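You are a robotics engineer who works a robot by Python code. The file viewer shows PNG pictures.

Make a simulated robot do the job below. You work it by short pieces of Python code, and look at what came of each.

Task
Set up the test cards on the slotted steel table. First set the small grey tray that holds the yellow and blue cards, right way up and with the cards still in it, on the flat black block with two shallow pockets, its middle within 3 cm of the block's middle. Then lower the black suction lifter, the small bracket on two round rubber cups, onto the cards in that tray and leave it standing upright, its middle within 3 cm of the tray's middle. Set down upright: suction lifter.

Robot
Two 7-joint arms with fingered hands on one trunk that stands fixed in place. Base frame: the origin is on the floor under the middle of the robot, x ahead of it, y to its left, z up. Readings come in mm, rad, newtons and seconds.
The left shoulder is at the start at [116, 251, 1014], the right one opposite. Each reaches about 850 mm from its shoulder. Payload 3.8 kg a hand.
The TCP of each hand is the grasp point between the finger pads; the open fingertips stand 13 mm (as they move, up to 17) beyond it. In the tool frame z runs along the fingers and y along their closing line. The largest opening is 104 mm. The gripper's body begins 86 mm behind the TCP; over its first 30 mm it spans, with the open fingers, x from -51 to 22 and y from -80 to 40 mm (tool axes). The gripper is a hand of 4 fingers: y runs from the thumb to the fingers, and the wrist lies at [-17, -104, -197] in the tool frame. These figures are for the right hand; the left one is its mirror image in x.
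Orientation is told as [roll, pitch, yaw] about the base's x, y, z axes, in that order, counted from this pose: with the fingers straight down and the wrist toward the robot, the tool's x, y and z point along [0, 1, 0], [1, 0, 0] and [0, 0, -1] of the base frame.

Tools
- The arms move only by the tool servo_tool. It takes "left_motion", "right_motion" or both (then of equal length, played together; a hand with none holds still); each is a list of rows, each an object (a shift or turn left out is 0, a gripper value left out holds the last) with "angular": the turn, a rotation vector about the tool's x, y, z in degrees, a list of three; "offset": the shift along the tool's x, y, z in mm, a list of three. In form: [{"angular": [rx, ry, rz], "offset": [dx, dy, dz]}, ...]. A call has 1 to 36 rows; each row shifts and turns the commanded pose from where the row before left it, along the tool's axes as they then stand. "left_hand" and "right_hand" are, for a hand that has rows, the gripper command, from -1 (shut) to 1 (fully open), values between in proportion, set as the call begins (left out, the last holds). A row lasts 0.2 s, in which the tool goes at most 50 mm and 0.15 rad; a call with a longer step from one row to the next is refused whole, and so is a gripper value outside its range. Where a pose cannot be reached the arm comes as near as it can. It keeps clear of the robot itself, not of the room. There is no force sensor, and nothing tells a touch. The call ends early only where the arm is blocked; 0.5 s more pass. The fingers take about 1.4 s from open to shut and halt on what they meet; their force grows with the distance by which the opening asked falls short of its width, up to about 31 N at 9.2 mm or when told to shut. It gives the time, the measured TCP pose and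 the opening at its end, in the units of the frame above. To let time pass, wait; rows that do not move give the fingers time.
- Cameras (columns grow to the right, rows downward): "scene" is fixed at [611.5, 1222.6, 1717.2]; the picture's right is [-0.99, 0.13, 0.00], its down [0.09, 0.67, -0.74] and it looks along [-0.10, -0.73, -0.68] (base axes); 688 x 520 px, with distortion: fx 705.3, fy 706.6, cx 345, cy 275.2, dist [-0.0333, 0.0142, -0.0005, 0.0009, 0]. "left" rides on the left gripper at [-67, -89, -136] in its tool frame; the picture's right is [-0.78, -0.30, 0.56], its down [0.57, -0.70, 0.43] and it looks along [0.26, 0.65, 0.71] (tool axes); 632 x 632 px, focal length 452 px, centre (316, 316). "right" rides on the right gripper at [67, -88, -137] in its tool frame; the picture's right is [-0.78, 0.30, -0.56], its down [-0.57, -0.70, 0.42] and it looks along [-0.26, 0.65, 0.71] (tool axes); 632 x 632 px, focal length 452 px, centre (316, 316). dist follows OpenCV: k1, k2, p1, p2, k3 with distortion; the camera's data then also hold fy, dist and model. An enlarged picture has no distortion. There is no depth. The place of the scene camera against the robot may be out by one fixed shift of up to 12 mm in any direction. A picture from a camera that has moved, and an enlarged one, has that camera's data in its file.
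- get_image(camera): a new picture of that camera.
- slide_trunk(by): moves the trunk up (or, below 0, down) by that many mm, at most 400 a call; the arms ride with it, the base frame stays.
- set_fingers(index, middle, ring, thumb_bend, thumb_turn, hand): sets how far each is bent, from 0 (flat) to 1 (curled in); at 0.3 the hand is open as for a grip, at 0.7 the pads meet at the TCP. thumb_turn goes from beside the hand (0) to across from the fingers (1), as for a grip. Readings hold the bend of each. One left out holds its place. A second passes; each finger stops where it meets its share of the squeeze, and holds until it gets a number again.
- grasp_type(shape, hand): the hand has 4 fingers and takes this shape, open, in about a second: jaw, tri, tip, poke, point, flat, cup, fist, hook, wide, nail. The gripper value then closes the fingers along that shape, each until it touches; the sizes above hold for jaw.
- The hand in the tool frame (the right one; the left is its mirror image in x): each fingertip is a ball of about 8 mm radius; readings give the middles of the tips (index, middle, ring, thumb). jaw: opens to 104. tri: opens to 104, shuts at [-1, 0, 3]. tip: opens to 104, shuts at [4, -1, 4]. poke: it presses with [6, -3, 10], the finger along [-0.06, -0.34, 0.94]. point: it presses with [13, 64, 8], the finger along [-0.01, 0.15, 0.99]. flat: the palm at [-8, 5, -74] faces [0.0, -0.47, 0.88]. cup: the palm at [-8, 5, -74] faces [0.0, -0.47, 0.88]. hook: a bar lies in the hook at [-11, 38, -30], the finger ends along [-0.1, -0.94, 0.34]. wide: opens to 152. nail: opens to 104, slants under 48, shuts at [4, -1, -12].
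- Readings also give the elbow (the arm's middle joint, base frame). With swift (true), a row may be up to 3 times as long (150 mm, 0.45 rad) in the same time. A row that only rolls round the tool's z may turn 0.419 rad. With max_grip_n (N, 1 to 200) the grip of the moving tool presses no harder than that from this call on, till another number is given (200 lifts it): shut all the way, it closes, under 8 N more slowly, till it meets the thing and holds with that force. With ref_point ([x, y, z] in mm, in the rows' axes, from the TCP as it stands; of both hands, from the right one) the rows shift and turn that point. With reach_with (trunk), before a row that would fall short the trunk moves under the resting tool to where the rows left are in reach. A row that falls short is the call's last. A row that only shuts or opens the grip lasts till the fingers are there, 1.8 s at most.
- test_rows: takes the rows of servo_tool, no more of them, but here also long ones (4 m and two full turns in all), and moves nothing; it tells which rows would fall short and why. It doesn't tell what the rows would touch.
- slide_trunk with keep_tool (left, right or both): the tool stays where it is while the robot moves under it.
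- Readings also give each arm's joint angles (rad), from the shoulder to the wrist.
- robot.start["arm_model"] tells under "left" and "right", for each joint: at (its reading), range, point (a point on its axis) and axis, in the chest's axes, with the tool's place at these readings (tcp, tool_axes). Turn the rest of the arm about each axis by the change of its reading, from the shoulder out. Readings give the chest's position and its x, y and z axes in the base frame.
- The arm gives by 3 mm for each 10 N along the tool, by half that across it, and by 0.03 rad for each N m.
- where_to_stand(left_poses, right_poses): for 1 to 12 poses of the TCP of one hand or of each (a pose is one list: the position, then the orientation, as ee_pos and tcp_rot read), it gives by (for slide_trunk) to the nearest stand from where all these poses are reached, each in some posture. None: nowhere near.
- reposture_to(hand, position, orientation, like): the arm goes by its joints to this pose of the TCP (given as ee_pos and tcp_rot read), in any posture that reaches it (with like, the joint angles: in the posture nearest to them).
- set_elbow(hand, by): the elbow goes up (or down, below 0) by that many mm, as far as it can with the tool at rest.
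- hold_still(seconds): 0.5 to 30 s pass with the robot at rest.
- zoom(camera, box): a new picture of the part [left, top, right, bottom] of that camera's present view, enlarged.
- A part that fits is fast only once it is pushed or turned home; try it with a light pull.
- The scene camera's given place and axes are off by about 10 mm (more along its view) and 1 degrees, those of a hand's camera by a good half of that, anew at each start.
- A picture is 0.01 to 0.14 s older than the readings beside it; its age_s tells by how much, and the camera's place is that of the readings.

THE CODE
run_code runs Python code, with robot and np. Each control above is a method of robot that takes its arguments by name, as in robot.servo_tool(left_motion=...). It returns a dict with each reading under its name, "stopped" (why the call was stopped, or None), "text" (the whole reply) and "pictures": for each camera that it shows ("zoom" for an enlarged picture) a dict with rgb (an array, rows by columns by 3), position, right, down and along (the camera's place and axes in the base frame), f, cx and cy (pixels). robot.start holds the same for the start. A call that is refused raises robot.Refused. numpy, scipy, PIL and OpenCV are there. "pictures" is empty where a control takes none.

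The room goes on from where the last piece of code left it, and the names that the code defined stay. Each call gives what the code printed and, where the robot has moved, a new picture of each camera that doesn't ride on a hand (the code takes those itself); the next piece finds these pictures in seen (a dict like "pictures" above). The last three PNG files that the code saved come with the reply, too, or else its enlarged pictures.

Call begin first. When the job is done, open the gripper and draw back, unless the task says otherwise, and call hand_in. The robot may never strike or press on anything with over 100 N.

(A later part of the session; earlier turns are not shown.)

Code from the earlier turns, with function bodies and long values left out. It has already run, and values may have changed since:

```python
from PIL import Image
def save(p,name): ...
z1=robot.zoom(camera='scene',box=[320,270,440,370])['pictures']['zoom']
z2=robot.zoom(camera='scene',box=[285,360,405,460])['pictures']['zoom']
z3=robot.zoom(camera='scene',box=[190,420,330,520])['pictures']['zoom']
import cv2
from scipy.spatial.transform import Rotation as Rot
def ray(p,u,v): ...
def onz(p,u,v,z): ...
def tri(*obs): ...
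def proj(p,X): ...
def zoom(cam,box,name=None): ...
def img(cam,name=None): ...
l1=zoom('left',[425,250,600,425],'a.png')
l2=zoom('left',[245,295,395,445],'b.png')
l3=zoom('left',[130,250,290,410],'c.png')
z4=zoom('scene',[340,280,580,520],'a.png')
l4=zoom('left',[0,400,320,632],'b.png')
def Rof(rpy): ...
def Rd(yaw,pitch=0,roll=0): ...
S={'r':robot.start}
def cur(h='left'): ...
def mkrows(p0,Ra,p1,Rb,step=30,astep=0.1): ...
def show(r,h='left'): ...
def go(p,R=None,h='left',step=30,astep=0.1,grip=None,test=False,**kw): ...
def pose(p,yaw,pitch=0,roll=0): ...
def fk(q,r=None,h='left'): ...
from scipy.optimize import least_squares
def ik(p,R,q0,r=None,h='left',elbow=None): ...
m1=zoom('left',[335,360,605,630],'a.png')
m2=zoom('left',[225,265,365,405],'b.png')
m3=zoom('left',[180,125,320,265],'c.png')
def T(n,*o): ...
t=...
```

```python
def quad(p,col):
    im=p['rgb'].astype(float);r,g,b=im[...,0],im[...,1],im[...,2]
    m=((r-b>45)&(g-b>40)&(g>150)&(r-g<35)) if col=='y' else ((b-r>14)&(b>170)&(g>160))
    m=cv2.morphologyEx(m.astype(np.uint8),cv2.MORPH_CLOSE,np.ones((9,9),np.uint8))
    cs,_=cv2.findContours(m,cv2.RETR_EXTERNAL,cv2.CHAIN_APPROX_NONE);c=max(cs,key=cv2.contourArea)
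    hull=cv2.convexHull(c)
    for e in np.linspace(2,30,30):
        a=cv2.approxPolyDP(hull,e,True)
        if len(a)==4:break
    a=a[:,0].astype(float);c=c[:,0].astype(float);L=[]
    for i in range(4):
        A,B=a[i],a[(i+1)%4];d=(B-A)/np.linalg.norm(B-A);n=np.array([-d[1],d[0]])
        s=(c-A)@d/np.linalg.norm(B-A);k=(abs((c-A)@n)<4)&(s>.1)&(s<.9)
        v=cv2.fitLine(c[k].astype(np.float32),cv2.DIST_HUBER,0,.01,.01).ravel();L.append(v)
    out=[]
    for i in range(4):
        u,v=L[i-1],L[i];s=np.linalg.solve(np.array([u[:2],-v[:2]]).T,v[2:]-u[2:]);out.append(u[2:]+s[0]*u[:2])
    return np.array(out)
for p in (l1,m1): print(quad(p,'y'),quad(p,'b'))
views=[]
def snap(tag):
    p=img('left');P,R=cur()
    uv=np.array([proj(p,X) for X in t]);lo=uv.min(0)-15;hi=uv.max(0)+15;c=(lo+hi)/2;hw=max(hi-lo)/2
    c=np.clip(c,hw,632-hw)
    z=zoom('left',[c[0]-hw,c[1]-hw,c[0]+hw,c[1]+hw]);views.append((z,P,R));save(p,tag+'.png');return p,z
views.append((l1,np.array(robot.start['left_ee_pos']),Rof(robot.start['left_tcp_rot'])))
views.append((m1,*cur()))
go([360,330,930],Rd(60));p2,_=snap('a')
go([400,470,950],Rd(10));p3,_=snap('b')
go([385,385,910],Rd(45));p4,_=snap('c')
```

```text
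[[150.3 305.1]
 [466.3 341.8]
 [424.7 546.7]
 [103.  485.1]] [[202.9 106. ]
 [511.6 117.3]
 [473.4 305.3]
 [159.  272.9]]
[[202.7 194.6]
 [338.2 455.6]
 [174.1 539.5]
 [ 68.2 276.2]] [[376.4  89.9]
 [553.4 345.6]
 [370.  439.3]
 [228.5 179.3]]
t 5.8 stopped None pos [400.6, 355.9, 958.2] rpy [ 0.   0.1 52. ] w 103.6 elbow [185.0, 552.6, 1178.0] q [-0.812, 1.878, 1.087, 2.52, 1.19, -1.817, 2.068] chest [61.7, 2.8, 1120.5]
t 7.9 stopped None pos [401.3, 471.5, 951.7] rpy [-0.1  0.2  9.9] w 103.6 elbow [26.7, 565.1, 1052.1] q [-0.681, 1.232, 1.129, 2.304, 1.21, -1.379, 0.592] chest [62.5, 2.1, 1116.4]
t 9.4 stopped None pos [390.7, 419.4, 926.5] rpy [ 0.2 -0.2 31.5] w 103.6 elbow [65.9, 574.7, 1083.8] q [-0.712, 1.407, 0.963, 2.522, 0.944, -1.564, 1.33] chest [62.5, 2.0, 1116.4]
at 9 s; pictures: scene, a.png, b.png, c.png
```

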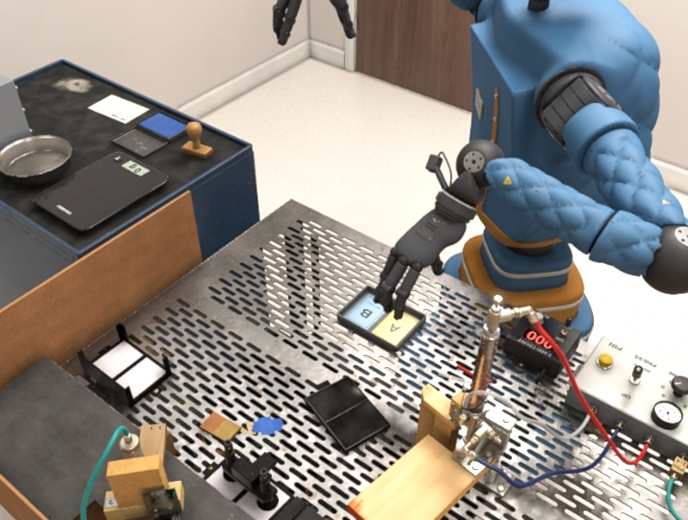

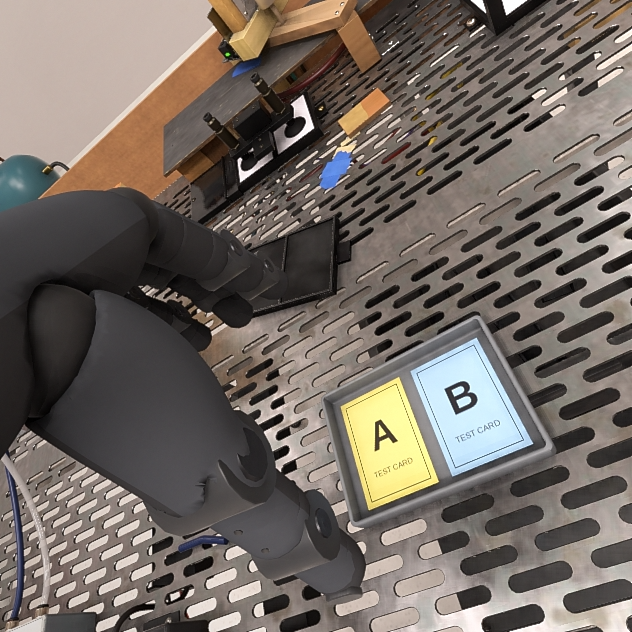

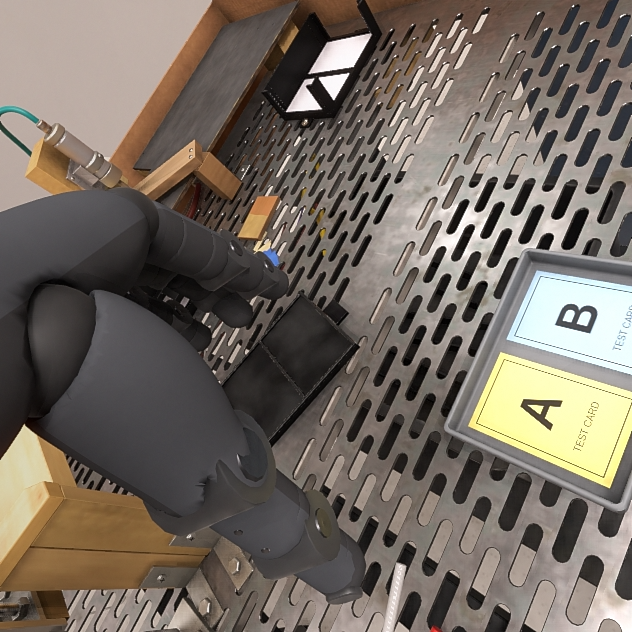

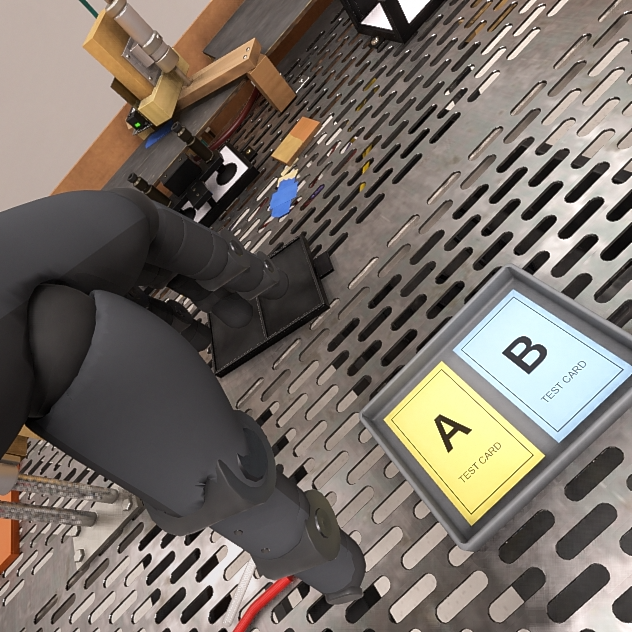

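```python
print(S['r']['text'])
G={'y':np.array([[398.8,358.2,823.5],[363.8,392.5,822.8],[415.6,445.7,822.4],[450.3,411.4,822.9]]),'b':np.array([[439.9,317.8,824.3],[405.1,352,823.5],[456.8,404.8,822.7],[491.6,370.5,823.4]])}
X0=np.vstack([G['y'],G['b']])
obs=[]
for vi,(p,P,R) in enumerate(views):
    for ci,c in enumerate('yb'):
        Q=quad(p,c)
        for uv in Q:
            if uv.min()<3 or uv.max()>628: continue
            d=[np.linalg.norm(proj(p,X)-uv) for X in G[c]];j=int(np.argmin(d))
            if d[j]<35: obs.append((p,ci*4+j,uv))
            print(vi,c,uv,round(d[j],1),end=' | ')
        print()
def corr(p,x):
    C=np.array([p['right'],p['down'],p['along']]).T
    U,_,Vt=np.linalg.svd(C);C=U@Vt
    C2=C@Rot.from_rotvec(x[3:6]).as_matrix()
    q=dict(p);q['position']=p['position']+C@x[:3];q['right'],q['down'],q['along']=C2.T
    return q
extra={'blk1':[(l2,516,216),(m2,519,413)],'blk2':[(l2,264,594),(m2,62,561)],'blk4':[(l2,307,94),(m2,490,60)],'s1':[(l3,345,307),(m3,319,396)],'s2':[(l3,320,301),(m3,309,364)]}
def BA(obs,X0,extra):
    obs=list(obs);X0=list(X0)
    for k,v in extra.items():
        for p,u,w in v: obs.append((p,len(X0),np.array([u,w],float)))
        X0.append(tri(*v)[0])
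    X0=np.array(X0)
    def f(x):
        X=x[6:].reshape(-1,3);e=[]
        for p,j,uv in obs:
            q=corr(p,x[:6]);e.append((proj(q,X[j])-uv)/p['f']*np.linalg.norm(X[j]-q['position'])/0.6)
        e.append(x[:3]/4);e.append(x[3:6]/0.008)
        return np.concatenate(e)
    s=least_squares(f,np.concatenate([np.zeros(6),X0.ravel()]),loss='soft_l1',x_scale=np.concatenate([[1,1,1,.003,.003,.003],np.ones(X0.size)]))
    return s
s=BA(obs,X0,extra);cx=s.x[:6]
print(cx[:3],np.degrees(cx[3:6]).round(2)*10,'res',np.abs(s.fun[:-6]*.6).mean(),np.abs(s.fun[:-6]*.6).max());print(s.x[6:].reshape(-1,3))
```

```text
time_s: 9.4
left_ee_pos: [390.7, 419.4, 926.5]
left_tcp_rot: [0.003, -0.003, 0.55]
left_width: 103.6
left_shape: jaw
left_bend: [0.3, 0.3, 0.3, 0.3, 0.98]
left_fingertips: [[-12.0, 58.9, 2.4], [10.6, 60.0, 4.1], [34.9, 60.8, 0.1], [0.2, -59.3, 0.1]]
left_joint angles: [-0.712, 1.407, 0.963, 2.522, 0.944, -1.564, 1.33]
left_elbow: [65.9, 574.7, 1083.8]
left hand out of reach, approached as far as the arm can: row 5 (row 5: joint 4 at its end (1 is at the shoulder); short by 11.0 mm and 0.07 rad)
right_ee_pos: [503.0, 53.1, 1188.6]
right_tcp_rot: [-0.002, -0.002, 0.0]
right_width: 103.7
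right_shape: jaw
right_bend: [0.3, 0.3, 0.3, 0.3, 0.98]
right_fingertips: [[12.5, 59.5, 2.7], [-11.3, 60.0, 4.0], [-34.8, 59.8, -0.1], [-0.6, -60.0, 1.3]]
right_joint angles: [2.285, 0.075, -1.37, 1.447, -1.689, 1.751, -1.792]
right_elbow: [351.2, -245.4, 1292.9]
left joints allow a turn about the tool's z of: [4.363, -1.571]
trunk travel left (down, up): [-269.0, 487.0]
chest position: [62.5, 2.0, 1116.4]
chest axes: [[0.9872, -0.0002, -0.1593], [-0.0001, 1.0, -0.0016], [0.1593, 0.0016, 0.9872]]
0 y [150.3 305.1] 11.9 | 0 y [466.3 341.8] 13.9 | 0 y [424.7 546.7] 15.2 | 0 y [103.  485.1] 12.4 | 
0 b [202.9 106. ] 11.4 | 0 b [511.6 117.3] 13.1 | 0 b [473.4 305.3] 14.0 | 0 b [159.  272.9] 12.5 | 
1 y [202.7 194.6] 10.2 | 1 y [338.2 455.6] 12.0 | 1 y [174.1 539.5] 10.6 | 1 y [ 68.2 276.2] 9.6 | 
1 b [376.4  89.9] 11.2 | 1 b [553.4 345.6] 13.4 | 1 b [370.  439.3] 12.0 | 1 b [228.5 179.3] 9.7 | 
2 y [236.3 228.6] 23.9 | 2 y [336.2 492.6] 29.7 | 2 y [160.4 563.8] 26.6 | 2 y [ 89.  303.4] 22.1 | 
2 b [431.1 130.3] 26.6 | 2 b [573.6 396.4] 33.6 | 2 b [370.6 478.5] 30.0 | 2 b [264.8 214.5] 23.7 | 
3 y [353.7 255.2] 5.0 | 3 y [585.6 542.5] 13.8 | 3 y [285.1 410.8] 5.6 | 
3 b [430.3  82.1] 6.5 | 3 b [366.2 227.3] 5.6 | 
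4 y [271.6 234.4] 10.2 | 4 y [467.3 413.6] 11.4 | 4 y [327.5 545.7] 9.9 | 4 y [161.3 344.7] 8.7 | 
4 b [406.6  98.4] 10.3 | 4 b [493.1 388.9] 11.3 | 4 b [291.4 213.6] 8.5 | 
[ 6.3 -1.9 -9.7] [-0.9  5.9 -8.3] res 0.24919055659135197 1.1760163230570697
[[399.7 344.8 811.8]
 [362.9 380.4 811. ]
 [416.2 435.7 811.4]
 [453.  400.2 811.7]
 [443.  302.9 812.6]
 [406.5 338.2 812.1]
 [459.6 393.5 812.1]
 [496.3 358.  812.5]
 [503.3 493.1 815. ]
 [450.2 596.  814.7]
 [579.4 533.2 815. ]
 [639.4 658.1 847.2]
 [649.5 667.6 847.4]]
at 9 s; pictures: none, as the robot has not moved
```

```python
go([470,400,1000],Rd(35))
def camfor(P,R): # nominal camera for a pose
    C=np.array([[-0.78,-0.30,0.56],[0.57,-0.70,0.43],[0.26,0.65,0.71]])
    return dict(position=np.array(P)+R@np.array([-67,-89,-136.]),right=R@C[0],down=R@C[1],along=R@C[2],f=452,cx=316,cy=316)
for P,a in [([470,380,980],(30,25,0)),([440,440,980],(15,20,-20)),([430,350,1000],(30,0,20)),([450,400,1080],(20,20,0)),([480,330,960],(40,20,20)),([420,420,950],(10,-10,0))]:
    c=camfor(P,Rd(*a));q,e,pts=ik(np.array(P,float),Rd(*a),np.array(S['r']['left_joint angles']))
    print(P,a,[proj(c,X).round().tolist() for X in t],np.array2string(q,precision=2),round(e,1),pts[3])
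```

```text
t 11.1 stopped None pos [471.1, 400.8, 998.7] rpy [ 0.   0.2 34.9] w 103.6 elbow [157.2, 558.5, 1171.4] q [-0.618, 1.794, 0.998, 2.25, 1.185, -1.56, 1.456] chest [63.0, 1.9, 1116.3]
[470, 380, 980] (30, 25, 0) [[517.0, 435.0], [389.0, 566.0], [297.0, 466.0], [405.0, 340.0]] [-0.74  1.93  1.04  1.91  1.62 -1.51  1.17] 0.0 [ 196.   543.5 1187.7]
[440, 440, 980] (15, 20, -20) [[545.0, 411.0], [439.0, 572.0], [324.0, 477.0], [427.0, 335.0]] [-0.6   1.53  1.    1.91  1.69 -1.39  0.75] 0.0 [  99.4  573.9 1112.5]
[430, 350, 1000] (30, 0, 20) [[609.0, 410.0], [487.0, 566.0], [402.0, 459.0], [489.0, 325.0]] [-0.64  2.11  0.99  2.34  1.3  -1.78  1.57] 0.0 [ 225.1  514.  1233.1]
[450, 400, 1080] (20, 20, 0) [[555.0, 394.0], [472.0, 521.0], [382.0, 453.0], [453.0, 337.0]] [-0.55  1.89  1.14  1.88  1.69 -1.69  0.92] 0.0 [ 171.2  548.1 1202.9]
[480, 330, 960] (40, 20, 20) [[492.0, 439.0], [377.0, 547.0], [300.0, 446.0], [386.0, 331.0]] [-0.86  2.27  1.04  1.88  1.57 -1.67  1.43] 0.0 [ 280.7  480.1 1221.3]
[420, 420, 950] (10, -10, 0) [[654.0, 385.0], [550.0, 647.0], [388.0, 528.0], [482.0, 344.0]] [-0.72  1.27  1.03  2.47  0.95 -1.24  0.87] 0.0 [  34.8  566.6 1057.8]
at 11 s; pictures: scene
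```

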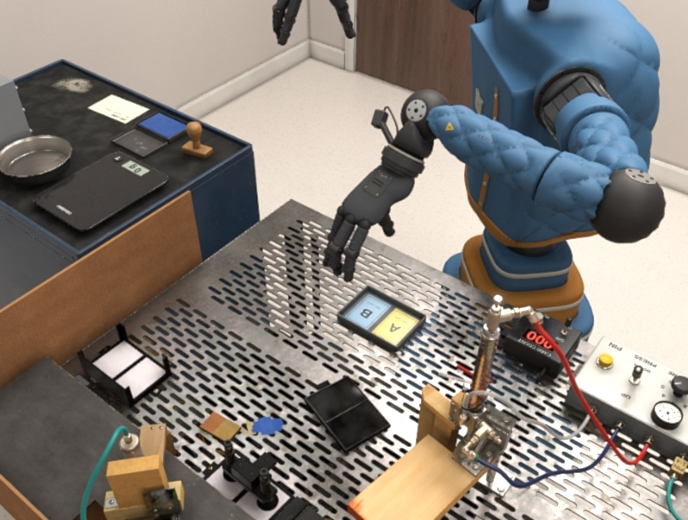

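```python
for i,(P,a) in enumerate([([430,350,1000],(30,0,20)),([480,330,960],(40,20,20)),([450,400,1080],(20,20,0)),([440,440,980],(15,20,-20))]):
    go(P,Rd(*a));snap('v%d'%i)
def getobs(views):
    obs=[]
    for vi,(p,P,R) in enumerate(views):
        for ci,c in enumerate('yb'):
            for uv in quad(p,c):
                if uv.min()<3 or uv.max()>628: continue
                d=[np.linalg.norm(proj(p,X)-uv) for X in G[c]];j=int(np.argmin(d))
                if d[j]<50: obs.append((vi,ci*4+j,uv))
    return obs
obs=getobs(views);print(len(obs))
def BA2(views,obs,X0,sp=0.7,sr=0.002):
    nv=len(views);n=len(X0)
    def f(x):
        X=x[6:6+3*n].reshape(-1,3);V=x[6+3*n:].reshape(-1,6);e=[]
        Q=[corr(v[0],x[:6]+V[i]) for i,v in enumerate(views)]
        for vi,j,uv in obs:
            q=Q[vi];e.append((proj(q,X[j])-uv)/1.0)
        e+= [x[:3]/4,x[3:6]/0.008,V[:,:3].ravel()/sp,V[:,3:].ravel()/sr]
        return np.concatenate(e)
    xs=np.concatenate([[1,1,1,.003,.003,.003],np.ones(3*n),np.tile([1,1,1,.003,.003,.003],nv)])
    s=least_squares(f,np.concatenate([np.zeros(6),np.ravel(X0),np.zeros(6*nv)]),loss='soft_l1',x_scale=xs)
    cov=np.linalg.inv(s.jac.T@s.jac);sd=np.sqrt(np.diag(cov))
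    print('cam',s.x[:3],np.array2string(np.degrees(s.x[3:6]),precision=2),'sd',sd[:3],np.array2string(np.degrees(sd[3:6]),precision=2),'res',np.abs(s.fun[:2*len(obs)]).mean())
    print(s.x[6:6+3*n].reshape(-1,3),sd[6:9]);V=s.x[6+3*n:].reshape(-1,6);print(np.hstack([V[:,:3],V[:,3:]*1000]))
    return s
s=BA2(views,obs,X0)
```

```text
t 12.4 stopped None pos [427.4, 349.8, 1000.0] rpy [20.1 -0.1 30.4] w 103.6 elbow [222.8, 514.9, 1234.2] q [-0.672, 2.103, 1.019, 2.361, 1.293, -1.805, 1.583] chest [61.2, 2.0, 1120.9]
t 13.7 stopped None pos [480.6, 329.4, 960.8] rpy [19.9 20.4 39.6] w 103.6 elbow [280.7, 479.0, 1227.4] q [-0.853, 2.276, 1.026, 1.89, 1.574, -1.663, 1.431] chest [61.7, 2.1, 1120.9]
t 15.2 stopped None pos [450.1, 400.1, 1079.7] rpy [-0.2 19.9 19.8] w 103.6 elbow [167.3, 549.4, 1203.2] q [-0.545, 1.883, 1.148, 1.897, 1.693, -1.7, 0.934] chest [63.9, 1.6, 1116.5]
t 16.5 stopped None pos [440.5, 439.7, 978.1] rpy [-20.   19.8  15. ] w 103.6 elbow [94.2, 572.7, 1110.8] q [-0.621, 1.52, 1.031, 1.934, 1.679, -1.393, 0.763] chest [63.5, 2.1, 1116.6]
68
cam [ 9.6  1.6 -0.4] [-0.02  0.64  0.17] sd [1.8 1.8 2.2] [0.22 0.25 0.32] res 0.12719541320325267
[[398.2 348.3 804.1]
 [362.3 384.  804.3]
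 [415.9 437.9 804.5]
 [451.8 402.2 804.3]
 [440.7 306.1 804.3]
 [404.8 341.7 804.3]
 [458.3 395.6 804.5]
 [494.2 359.9 804.4]] [1.5 1.4 1.5]
[[ 0.4 -0.   0.   0.   0.9 -0.1]
 [ 0.5  0.3 -0.3 -0.8  1.3 -0. ]
 [-0.1 -0.2  0.2  0.6 -0.3 -0.2]
 [ 0.4  0.  -0.3  0.1  1.4 -0.2]
 [ 0.1  0.8  0.6 -1.3  0.   0.5]
 [-0.4 -0.1  0.5  0.5 -1.5  0. ]
 [-0.4  0.1 -0.1 -0.4 -1.2  0.2]
 [-0.  -0.1 -0.6  0.1  0.4 -0.1]
 [-0.2 -0.3  0.1  1.  -0.5  0.3]]
at 16 s; pictures: scene, v1.png, v2.png, v3.png
```

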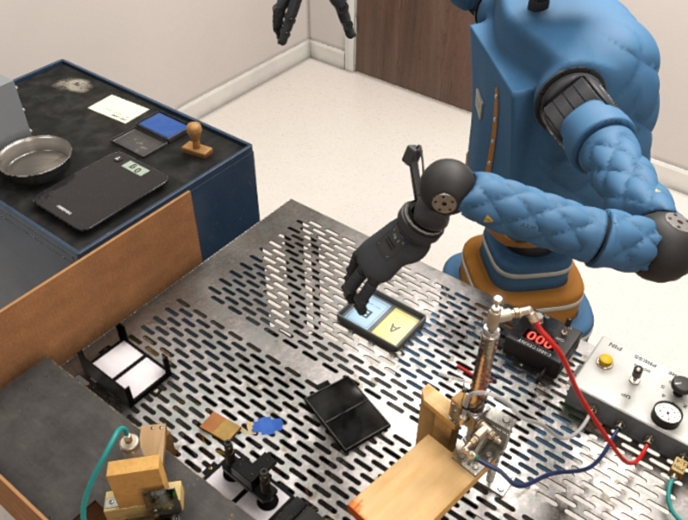

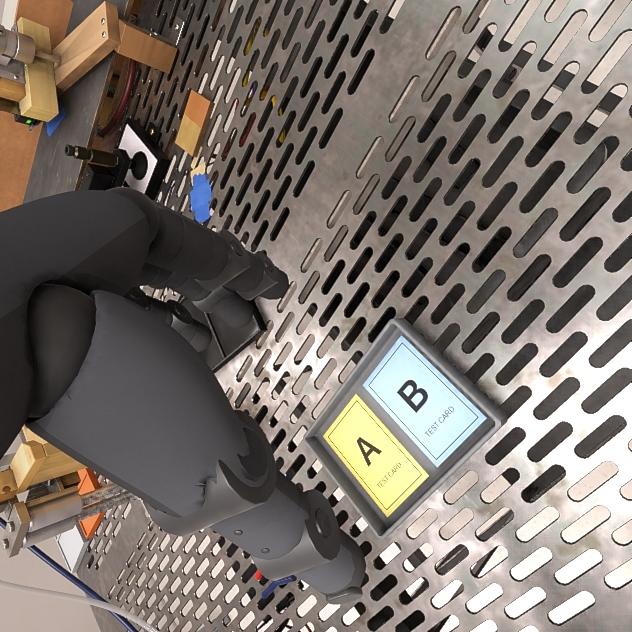

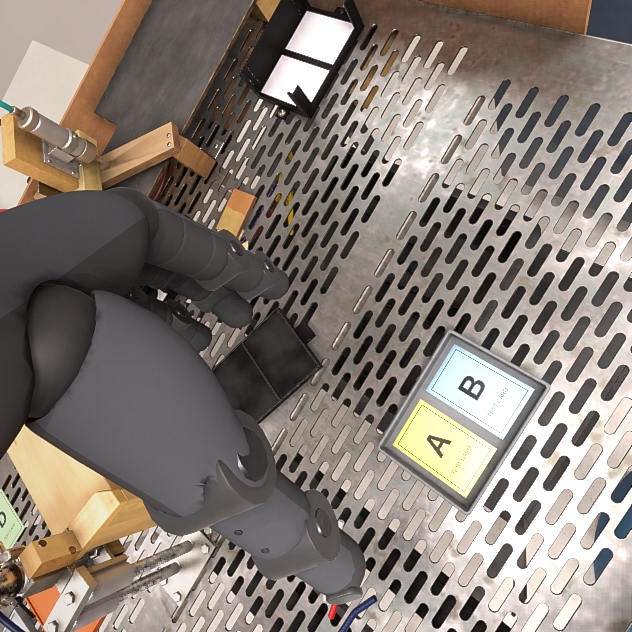

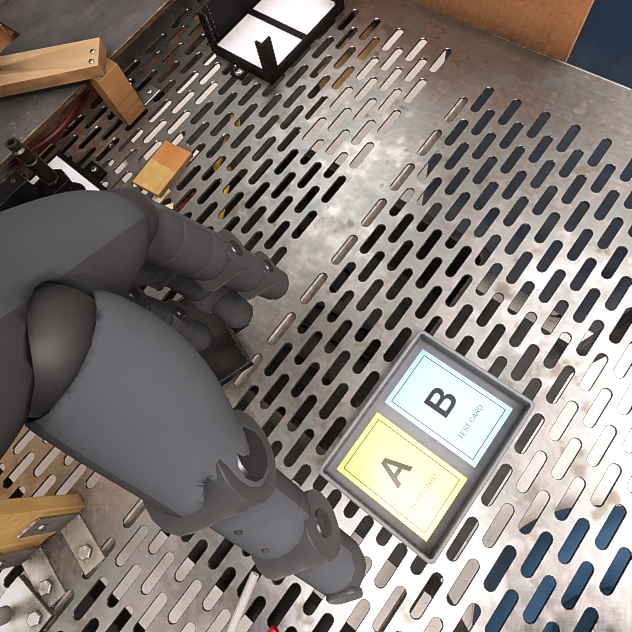

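```python
cx=s.x[:6].copy();CARD=s.x[6:30].reshape(-1,3)
def C(p): return corr(p,cx)
def TC(n,*o): return T(n,*[(C(p),u,v) for p,u,v in o])
t=[TC('tray1',(l1,547,68),(m1,603,362)),TC('tray2',(l1,455,582),(m1,148,583)),TC('tray3',(l1,55,495),(m1,28,262)),TC('tray4',(l1,170,62),(m1,375,45))]
print(np.mean(t,0),CARD.mean(0))
b1=TC('blk1',(l2,516,216),(m2,519,413));b2=TC('blk2',(l2,264,594),(m2,62,561));b4=TC('blk4',(l2,307,94),(m2,490,60));TC('mid1',(l2,381,397),(m2,275,476));TC('mid2',(l2,201,265),(m2,273,160))
TC('blk1 bottom',(l2,529,225),(m2,538,423));TC('blk2 bottom',(l2,279,603),(m2,84,573))
TC('s1',(l3,345,307),(m3,319,396));TC('s2',(l3,320,301),(m3,309,364))
p=img('left');P,R=cur();im=p['rgb'].copy()
for tip in S['r']['left_fingertips']:
    X=P+R@np.array(tip)
    for q,col in ((p,(255,0,0)),(C(p),(0,255,0))):
        uv=proj(q,X);rad=452*8/np.linalg.norm(X-q['position']);cv2.circle(im,tuple(int(round(a)) for a in uv),int(rad),col,1)
Image.fromarray(im).resize((1264,1264)).save('a.png')
```

```text
tray1 [440.2 295.6 816.5] [0.3 0.3]
tray2 [351. 385. 812.] [1. 1.]
tray3 [416.1 448.9 814.1] [0.3 0.3]
tray4 [504.6 360.6 816.2] [0.2 0.2]
[428.  372.6 814.7] [428.3 372.  804.3]
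blk1 [503.2 494.3 808.3] [0.2 0.2]
blk2 [452.  597.1 808.9] [0.1 0.1]
blk4 [579.2 533.  808. ] [0.3 0.3]
mid1 [480.6 547.4 808.9] [0.1 0.1]
mid2 [550.9 583.  808.4] [0.1 0.1]
blk1 bottom [503.7 494.3 801.3] [0. 0.]
blk2 bottom [451.8 597.8 801. ] [0. 0.]
s1 [641.2 656.2 839.8] [0.2 0.2]
s2 [651.5 665.6 839.9] [0.1 0.1]
at 16 s; pictures: a.png
```

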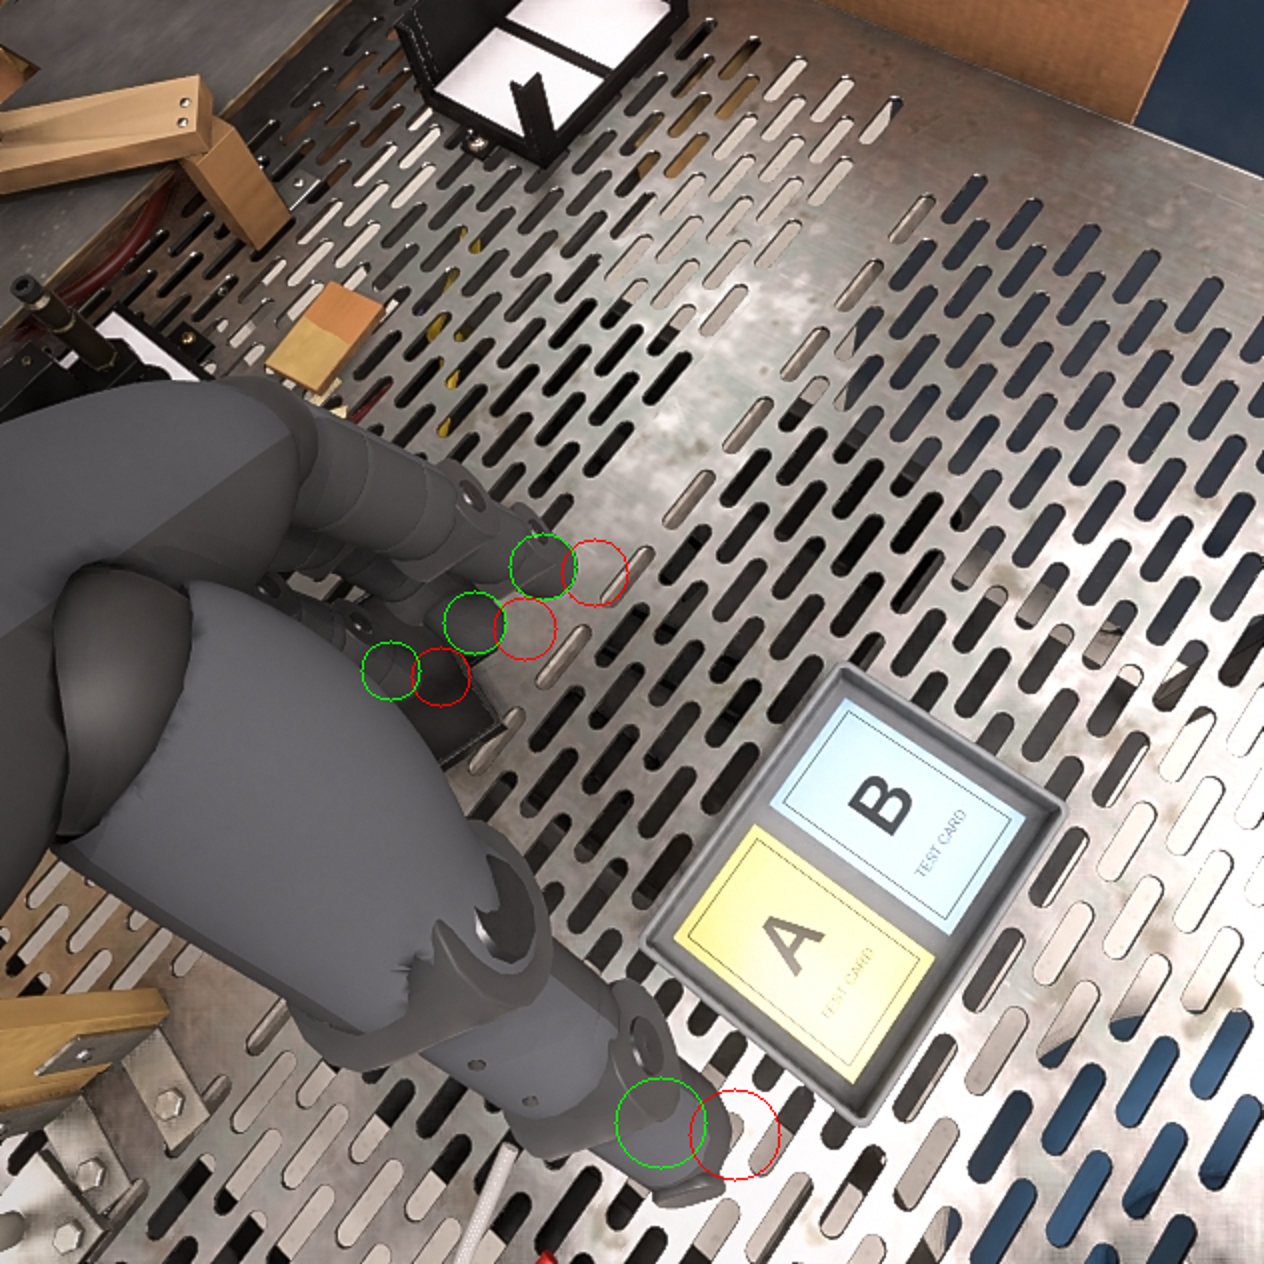

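```python
go([428,372,900],Rd(45))
def grip(v,n=1,**kw):
    r=robot.servo_tool(left_motion=[{'offset':[0,0,0]}]*n,left_hand=v,**kw);S['r']=r
    print('grip',v,'w',r['left_width'],r['left_fingertips'],r['left_bend'],r['left_ee_pos']);return r
for v in (0.85,0.7,0,-0.5,-0.7): grip(v)
r=robot.grasp_type(shape='wide',hand='left');S['r']=r;print(r['left_width'],r['left_fingertips'])
for v in (0.6,0.45,0.3,0.2): grip(v)
```

```text
t 18.3 stopped None pos [426.5, 371.5, 901.6] rpy [ 0.3 -0.1 45.3] w 103.6 elbow [179.0, 554.7, 1162.2] q [-0.806, 1.852, 0.843, 2.454, 0.953, -1.595, 1.955] chest [63.8, 1.6, 1116.6]
grip 0.85 w 96.1 [[-11.7, 54.1, 5.0], [11.4, 55.8, 4.5], [34.4, 56.0, -0.7], [0.2, -55.7, 1.9]] [0.33, 0.33, 0.33, 0.32, 0.98] [426.7, 371.3, 901.8]
grip 0.7 w 90.5 [[-11.1, 48.1, 5.6], [10.6, 50.2, 4.6], [34.1, 51.9, -0.1], [0.4, -45.3, 4.8]] [0.37, 0.38, 0.36, 0.35, 0.99] [426.6, 371.4, 901.8]
grip 0 w 52.3 [[-9.6, 34.3, 4.2], [11.4, 33.7, 4.3], [32.0, 34.3, 0.0], [-0.2, -35.1, 3.1]] [0.5, 0.5, 0.5, 0.51, 1.0] [426.6, 371.4, 901.8]
grip -0.5 w 24.2 [[-8.5, 20.0, 3.0], [11.4, 21.0, 3.4], [31.5, 21.0, -0.5], [-0.3, -20.3, 2.7]] [0.61, 0.6, 0.6, 0.61, 1.0] [426.6, 371.4, 901.8]
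grip -0.7 w 16.0 [[-8.0, 13.6, 3.0], [10.8, 15.1, 4.2], [31.4, 15.8, 0.2], [-1.1, -12.2, 2.4]] [0.66, 0.65, 0.64, 0.63, 1.0] [426.6, 371.4, 901.8]
142.8 [[-15.2, 79.4, -12.5], [11.6, 82.6, -11.7], [36.4, 80.6, -13.8], [0.5, -82.1, -10.8]]
grip 0.6 w 120.6 [[-12.1, 66.1, -2.8], [11.3, 67.8, -1.1], [36.2, 69.0, -5.1], [-0.2, -67.6, -2.5]] [0.26, 0.26, 0.24, 0.02, 0.97] [426.6, 371.4, 901.8]
grip 0.45 w 113.0 [[-12.6, 60.4, 1.7], [11.4, 61.9, 1.9], [34.2, 62.4, -0.7], [0.3, -62.7, -1.3]] [0.31, 0.29, 0.28, 0.21, 0.97] [426.6, 371.4, 901.8]
grip 0.3 w 97.0 [[-12.0, 52.8, 4.9], [11.0, 57.2, 3.8], [35.2, 57.8, 0.0], [0.0, -55.7, 3.3]] [0.34, 0.32, 0.32, 0.32, 0.98] [426.6, 371.4, 901.8]
grip 0.2 w 95.8 [[-11.8, 51.6, 4.9], [11.4, 54.9, 3.9], [34.4, 53.7, 0.3], [0.6, -50.1, 4.4]] [0.35, 0.33, 0.35, 0.32, 0.99] [426.6, 371.4, 901.8]
at 30 s; pictures: scene
```

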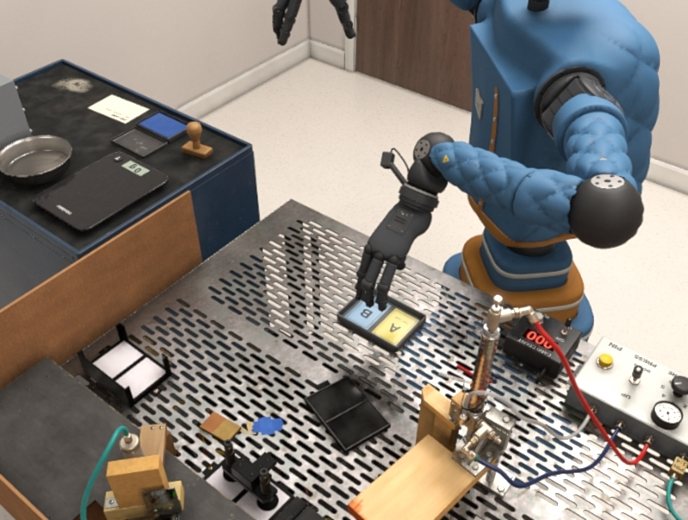

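```python
def tips():
    P,R=cur();return np.array([P+R@np.array(a) for a in S['r']['left_fingertips']])
TILT=Rot.from_rotvec(np.radians([-1,-4,0])).as_matrix()
grip(0.5,n=5)
TRAY=np.array([428.3,372.2])
go([*TRAY,845],Rd(45.2)@TILT,step=15);print(tips())
p=img('left');im=p['rgb'].copy()
for X in tips():
    for z,col in ((X[2],(0,255,0)),(810,(255,0,0))):
        Y=np.array([X[0],X[1],z]);q=C(p);uv=proj(q,Y);cv2.circle(im,tuple(int(round(a)) for a in uv),int(452*8/np.linalg.norm(Y-q['position'])),col,1)
for X in list(CARD)+t: cv2.circle(im,tuple(int(round(a)) for a in proj(C(p),X)),2,(255,0,255),-1)
Image.fromarray(im).resize((948,948)).save('a.png')
zs=zoom('scene',[320,250,450,370],'b.png')
```

```text
grip 0.5 w 114.3 [[-12.9, 63.9, -0.5], [10.8, 65.0, 0.8], [35.2, 64.5, -3.1], [0.0, -65.7, -1.9]] [0.28, 0.27, 0.27, 0.16, 0.97] [426.6, 371.4, 901.8]
t 32.8 stopped None pos [429.0, 372.5, 844.4] rpy [-4.  -0.7 45.2] w 114.3 elbow [184.8, 555.4, 1151.5] q [-0.916, 1.864, 0.686, 2.433, 0.703, -1.436, 2.112] chest [60.8, 1.3, 1120.9]
[[483.1 408.8 846.6]
 [467.2 426.2 843.7]
 [449.4 443.2 845.9]
 [382.6 326.  845.4]]
at 33 s; pictures: scene, a.png, b.png
```

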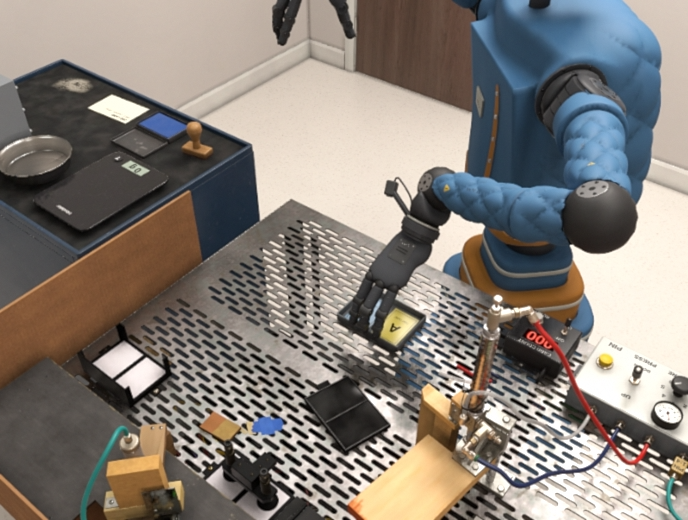

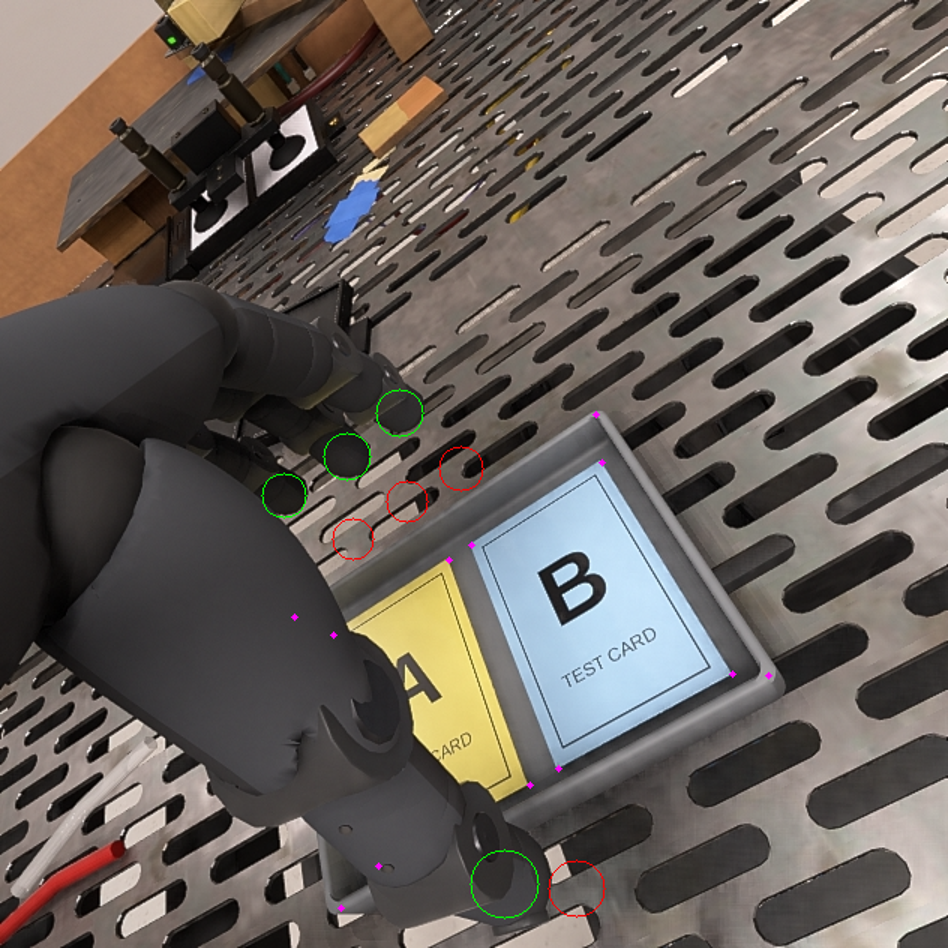

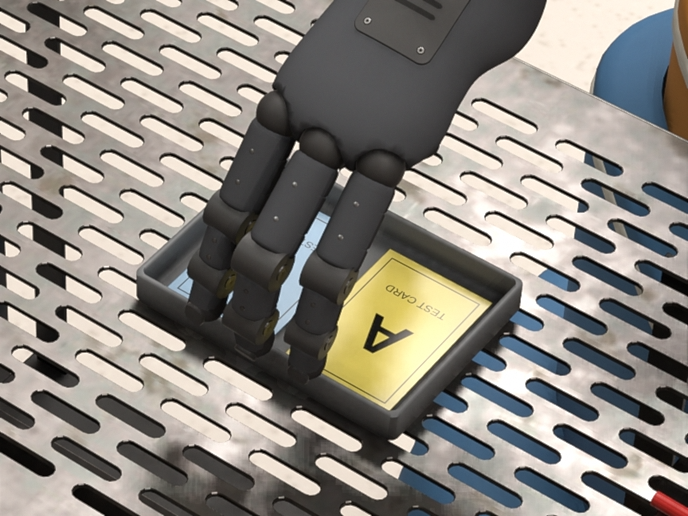

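```python
n3=zoom('left',[60,15,250,205],'c.png')
go([*TRAY,814],Rd(45.2)@TILT,step=8);print(tips())
img('left','a.png')
r=grip(-1,n=6,max_grip_n=10);print(tips())
img('left','b.png')
```

```text
t 34.5 stopped None pos [429.2, 372.0, 814.1] rpy [-4.1 -1.4 45.2] w 114.3 elbow [206.2, 546.8, 1156.4] q [-0.953, 1.946, 0.574, 2.396, 0.607, -1.374, 2.239] chest [60.9, 2.5, 1123.2]
[[483.3 408.3 817. ]
 [467.4 425.7 814.1]
 [449.5 442.6 816.2]
 [382.8 325.5 814.4]]
grip -1 w 92.0 [[-12.1, 54.0, 4.0], [10.9, 54.0, 4.5], [34.0, 52.9, 1.5], [0.5, -55.1, 3.4]] [0.34, 0.35, 0.35, 0.34, 0.98] [429.2, 371.9, 814.3]
[[476.  401.6 812.2]
 [459.8 417.8 810.1]
 [442.5 433.3 811.5]
 [390.3 333.  809.8]]
at 37 s; pictures: scene, c.png, a.png, b.png
```

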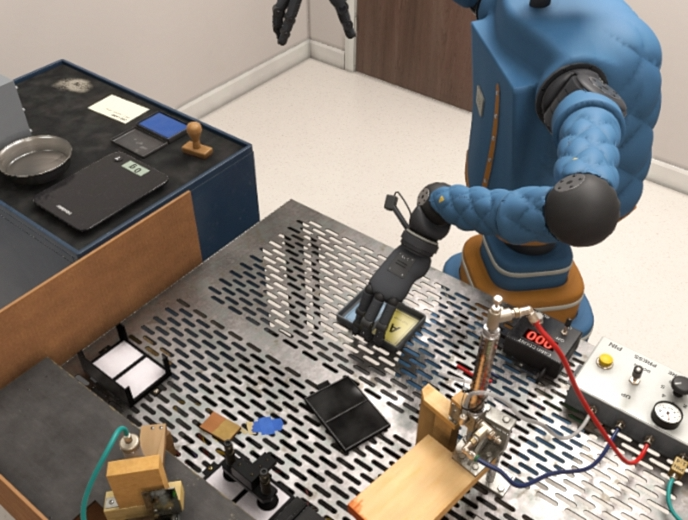

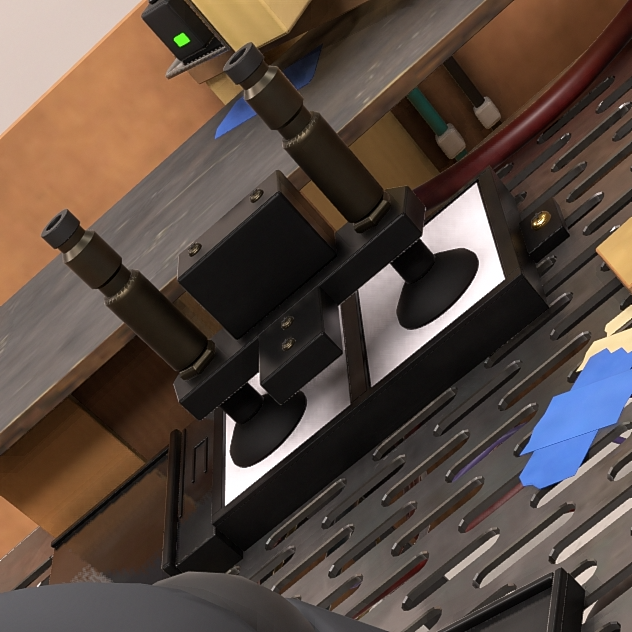

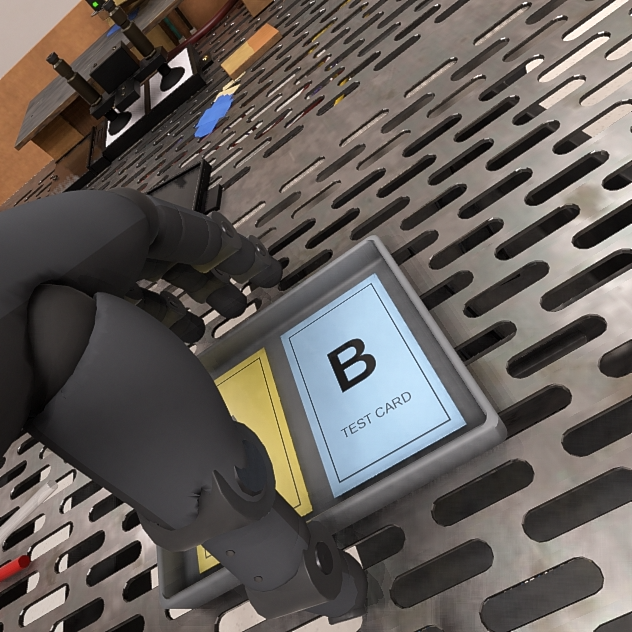

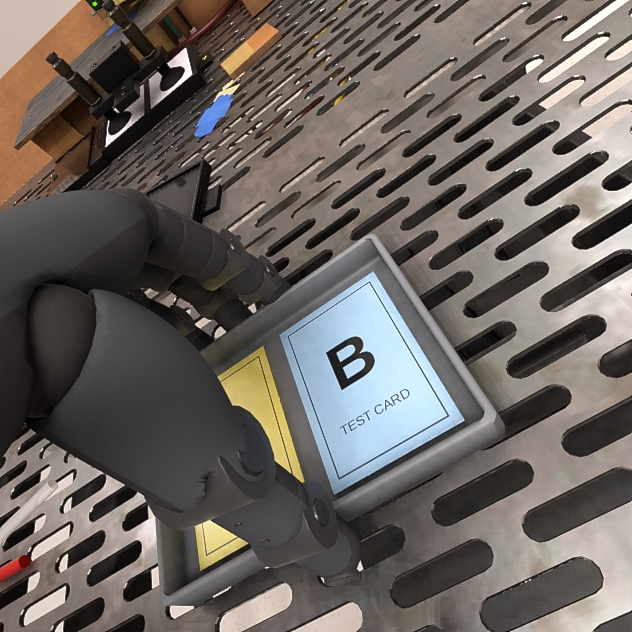

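```python
Pg,Rg=cur();g0=img('left');qb0=quad(g0,'b')
go(Pg+[0,0,15],Rg,step=5)
g1=img('left','a.png');print(qb0,quad(g1,'b'),S['r']['left_fingertips'])
zs=zoom('scene',[320,250,450,370],'b.png')
```

```text
t 37.9 stopped None pos [428.2, 371.7, 829.6] rpy [-4.  -1.4 45.1] w 92.0 elbow [203.3, 546.5, 1170.9] q [-0.867, 1.957, 0.525, 2.412, 0.649, -1.368, 2.232] chest [58.9, 1.4, 1125.2]
[[372.8 271.4]
 [463.7 419.6]
 [333.9 493.3]
 [279.4 334. ]] [[373.  272. ]
 [463.6 420.6]
 [333.8 493.4]
 [279.4 334.2]] [[-12.1, 54.0, 4.0], [10.9, 54.0, 4.5], [33.9, 54.0, 0.2], [0.5, -55.1, 3.4]]
at 38 s; pictures: scene, a.png, b.png
```

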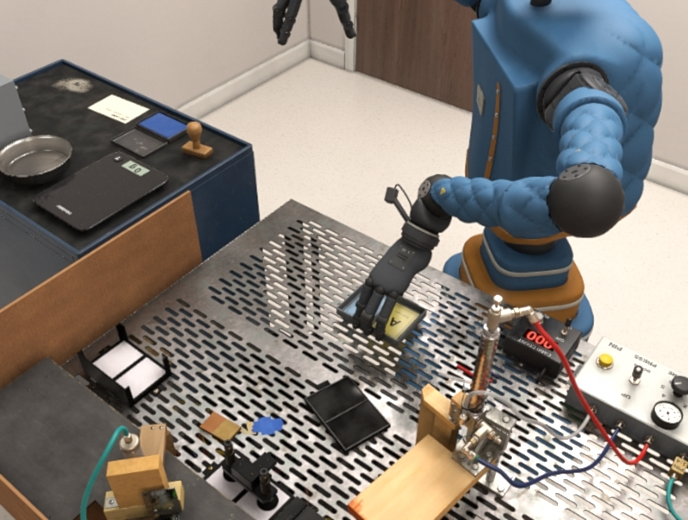

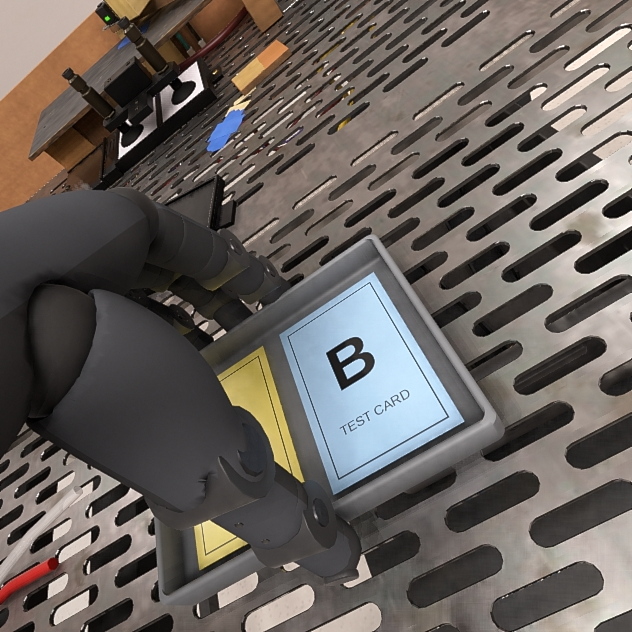

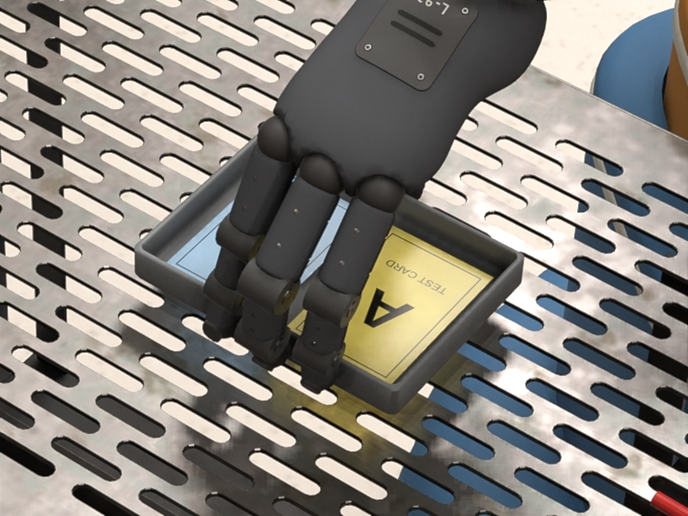

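```python
s1=TC('s1',(l3,345,307),(m3,319,396),(n3,289,343));s2=TC('s2',(l3,320,301),(m3,309,364),(n3,286,321))
s3=TC('s3',(m3,270,227),(n3,256,195),(l3,244,233))
kn=[(z1,(286,122),CARD[4]),(z1,(403,184),CARD[5]),(z1,(425,196),CARD[0]),(z1,(547,261),CARD[1]),(z2,(359,81),b1),(z2,(577,330),b2),(z2,(136,197),b4),(z3,(378,206),s1),(z3,(344,238),s2)]
def f(x): return np.concatenate([(proj(corr(p,x),X)-uv)/2 for p,uv,X in kn]+[x[:3]/12,x[3:]/0.015])
ss=least_squares(f,np.zeros(6),x_scale=[1,1,1,.001,.001,.001]);sx=ss.x;print(sx[:3],np.degrees(sx[3:]),ss.fun*2)
def CS(p): return corr(p,sx)
print('wood foot',onz(CS(z4),250,350,801))
v3=dict(p3)
T('post top corner',(CS(z4),275,225),(C(p3),50,483))
T('cyl base',(CS(z4),375,275),(C(l4),190,470))
X=tri((CS(z4),375,275),(C(l4),190,470))[0];o,d=ray(CS(z4),423,35); tt=((X[:2]-o[:2])@d[:2])/(d[:2]@d[:2]); print('cyl top',o+tt*d)
print('post foot',onz(C(p3),210,555,801),onz(C(p3),215,530,801))
Bq=np.array([onz(C(g0),*uv,804.3) for uv in qb0]);print(Bq,CARD[4:])
```

```text
s1 [641.7 656.4 839.5] [0.1 0.5 0.5]
s2 [651.6 665.5 840. ] [0.2 0.3 0.4]
s3 [678.4 674.  861.6] [0.3 0.4 0.1]
[ 4.4 -0.7  7. ] [-0.4 -0.1 -0.6] [ 0.1 -0.4 -0.  -0.1 -0.1 -0.1 -0.2 -0.3  2.5 -1.9 -0.4  0.6 -3.1  4.4
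  0.1 -0.1  1.1 -2.2  0.7 -0.1  1.2 -1.  -0.2 -1.3]
wood foot [416.9 631.4 801. ]
post top corner [416.4 633.6 946.4] [4.1 4.1]
cyl base [371.3 704.2 980.4] [1.2 1.2]
cyl top [ 372.2  703.8 1180. ]
post foot [395.5 657.6 801. ] [411.8 651.5 801. ]
[[494.5 361.4 804.3]
 [441.4 307.4 804.3]
 [405.7 342.7 804.3]
 [458.9 396.7 804.3]] [[440.7 306.1 804.3]
 [404.8 341.7 804.3]
 [458.3 395.6 804.5]
 [494.2 359.9 804.4]]
at 38 s; pictures: none, as the robot has not moved
```

```python
BLK=np.array([515.7,565.1]);Rz=Rot.from_euler('z',-18.5,degrees=True).as_matrix()
off=Rz@(Pg-np.array([428.9,373.4,Pg[2]]));Pb=np.array([*BLK,0])+off;Rb=Rz@Rg
go([440,385,865],Rg,step=12)
r=go([Pb[0],Pb[1],860],Rb,test=True,step=18)
if 'every row' in r['text']:
    go([Pb[0],Pb[1],860],Rb,step=18)
    go([Pb[0],Pb[1],835],Rb,step=8)
g2=img('left','a.png');print(quad(g2,'b'))
zs=zoom('scene',[280,340,420,470],'b.png')
```

```text
t 39.1 stopped None pos [440.5, 386.1, 864.4] rpy [-4.3 -0.8 45.1] w 92.0 elbow [172.8, 555.3, 1167.6] q [-0.696, 1.852, 0.55, 2.407, 0.784, -1.391, 2.037] chest [62.6, 2.1, 1118.8]
every row is in reach
left fingertips at the last pose, as now bent (base frame): [[568.0, 577.0, 859.0], [558.0, 598.0, 857.0], [547.0, 618.0, 860.0], [466.0, 539.0, 857.0]]
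t 41.8 stopped None pos [514.3, 565.0, 861.1] rpy [-3.9 -1.1 26.9] w 94.8 elbow [109.1, 572.1, 1112.9] q [-0.522, 1.581, 0.482, 1.775, 1.058, -0.855, 0.927] chest [61.9, 2.3, 1119.4]
t 43.0 stopped None pos [515.6, 563.1, 833.7] rpy [-4.  -1.3 27. ] w 94.8 elbow [120.0, 573.1, 1123.7] q [-0.585, 1.632, 0.429, 1.756, 1.011, -0.752, 1.023] chest [62.0, 2.2, 1119.4]
[[373.9 273.1]
 [465.4 420.3]
 [335.5 492.8]
 [280.2 335.4]]
at 43 s; pictures: scene, a.png, b.png
```

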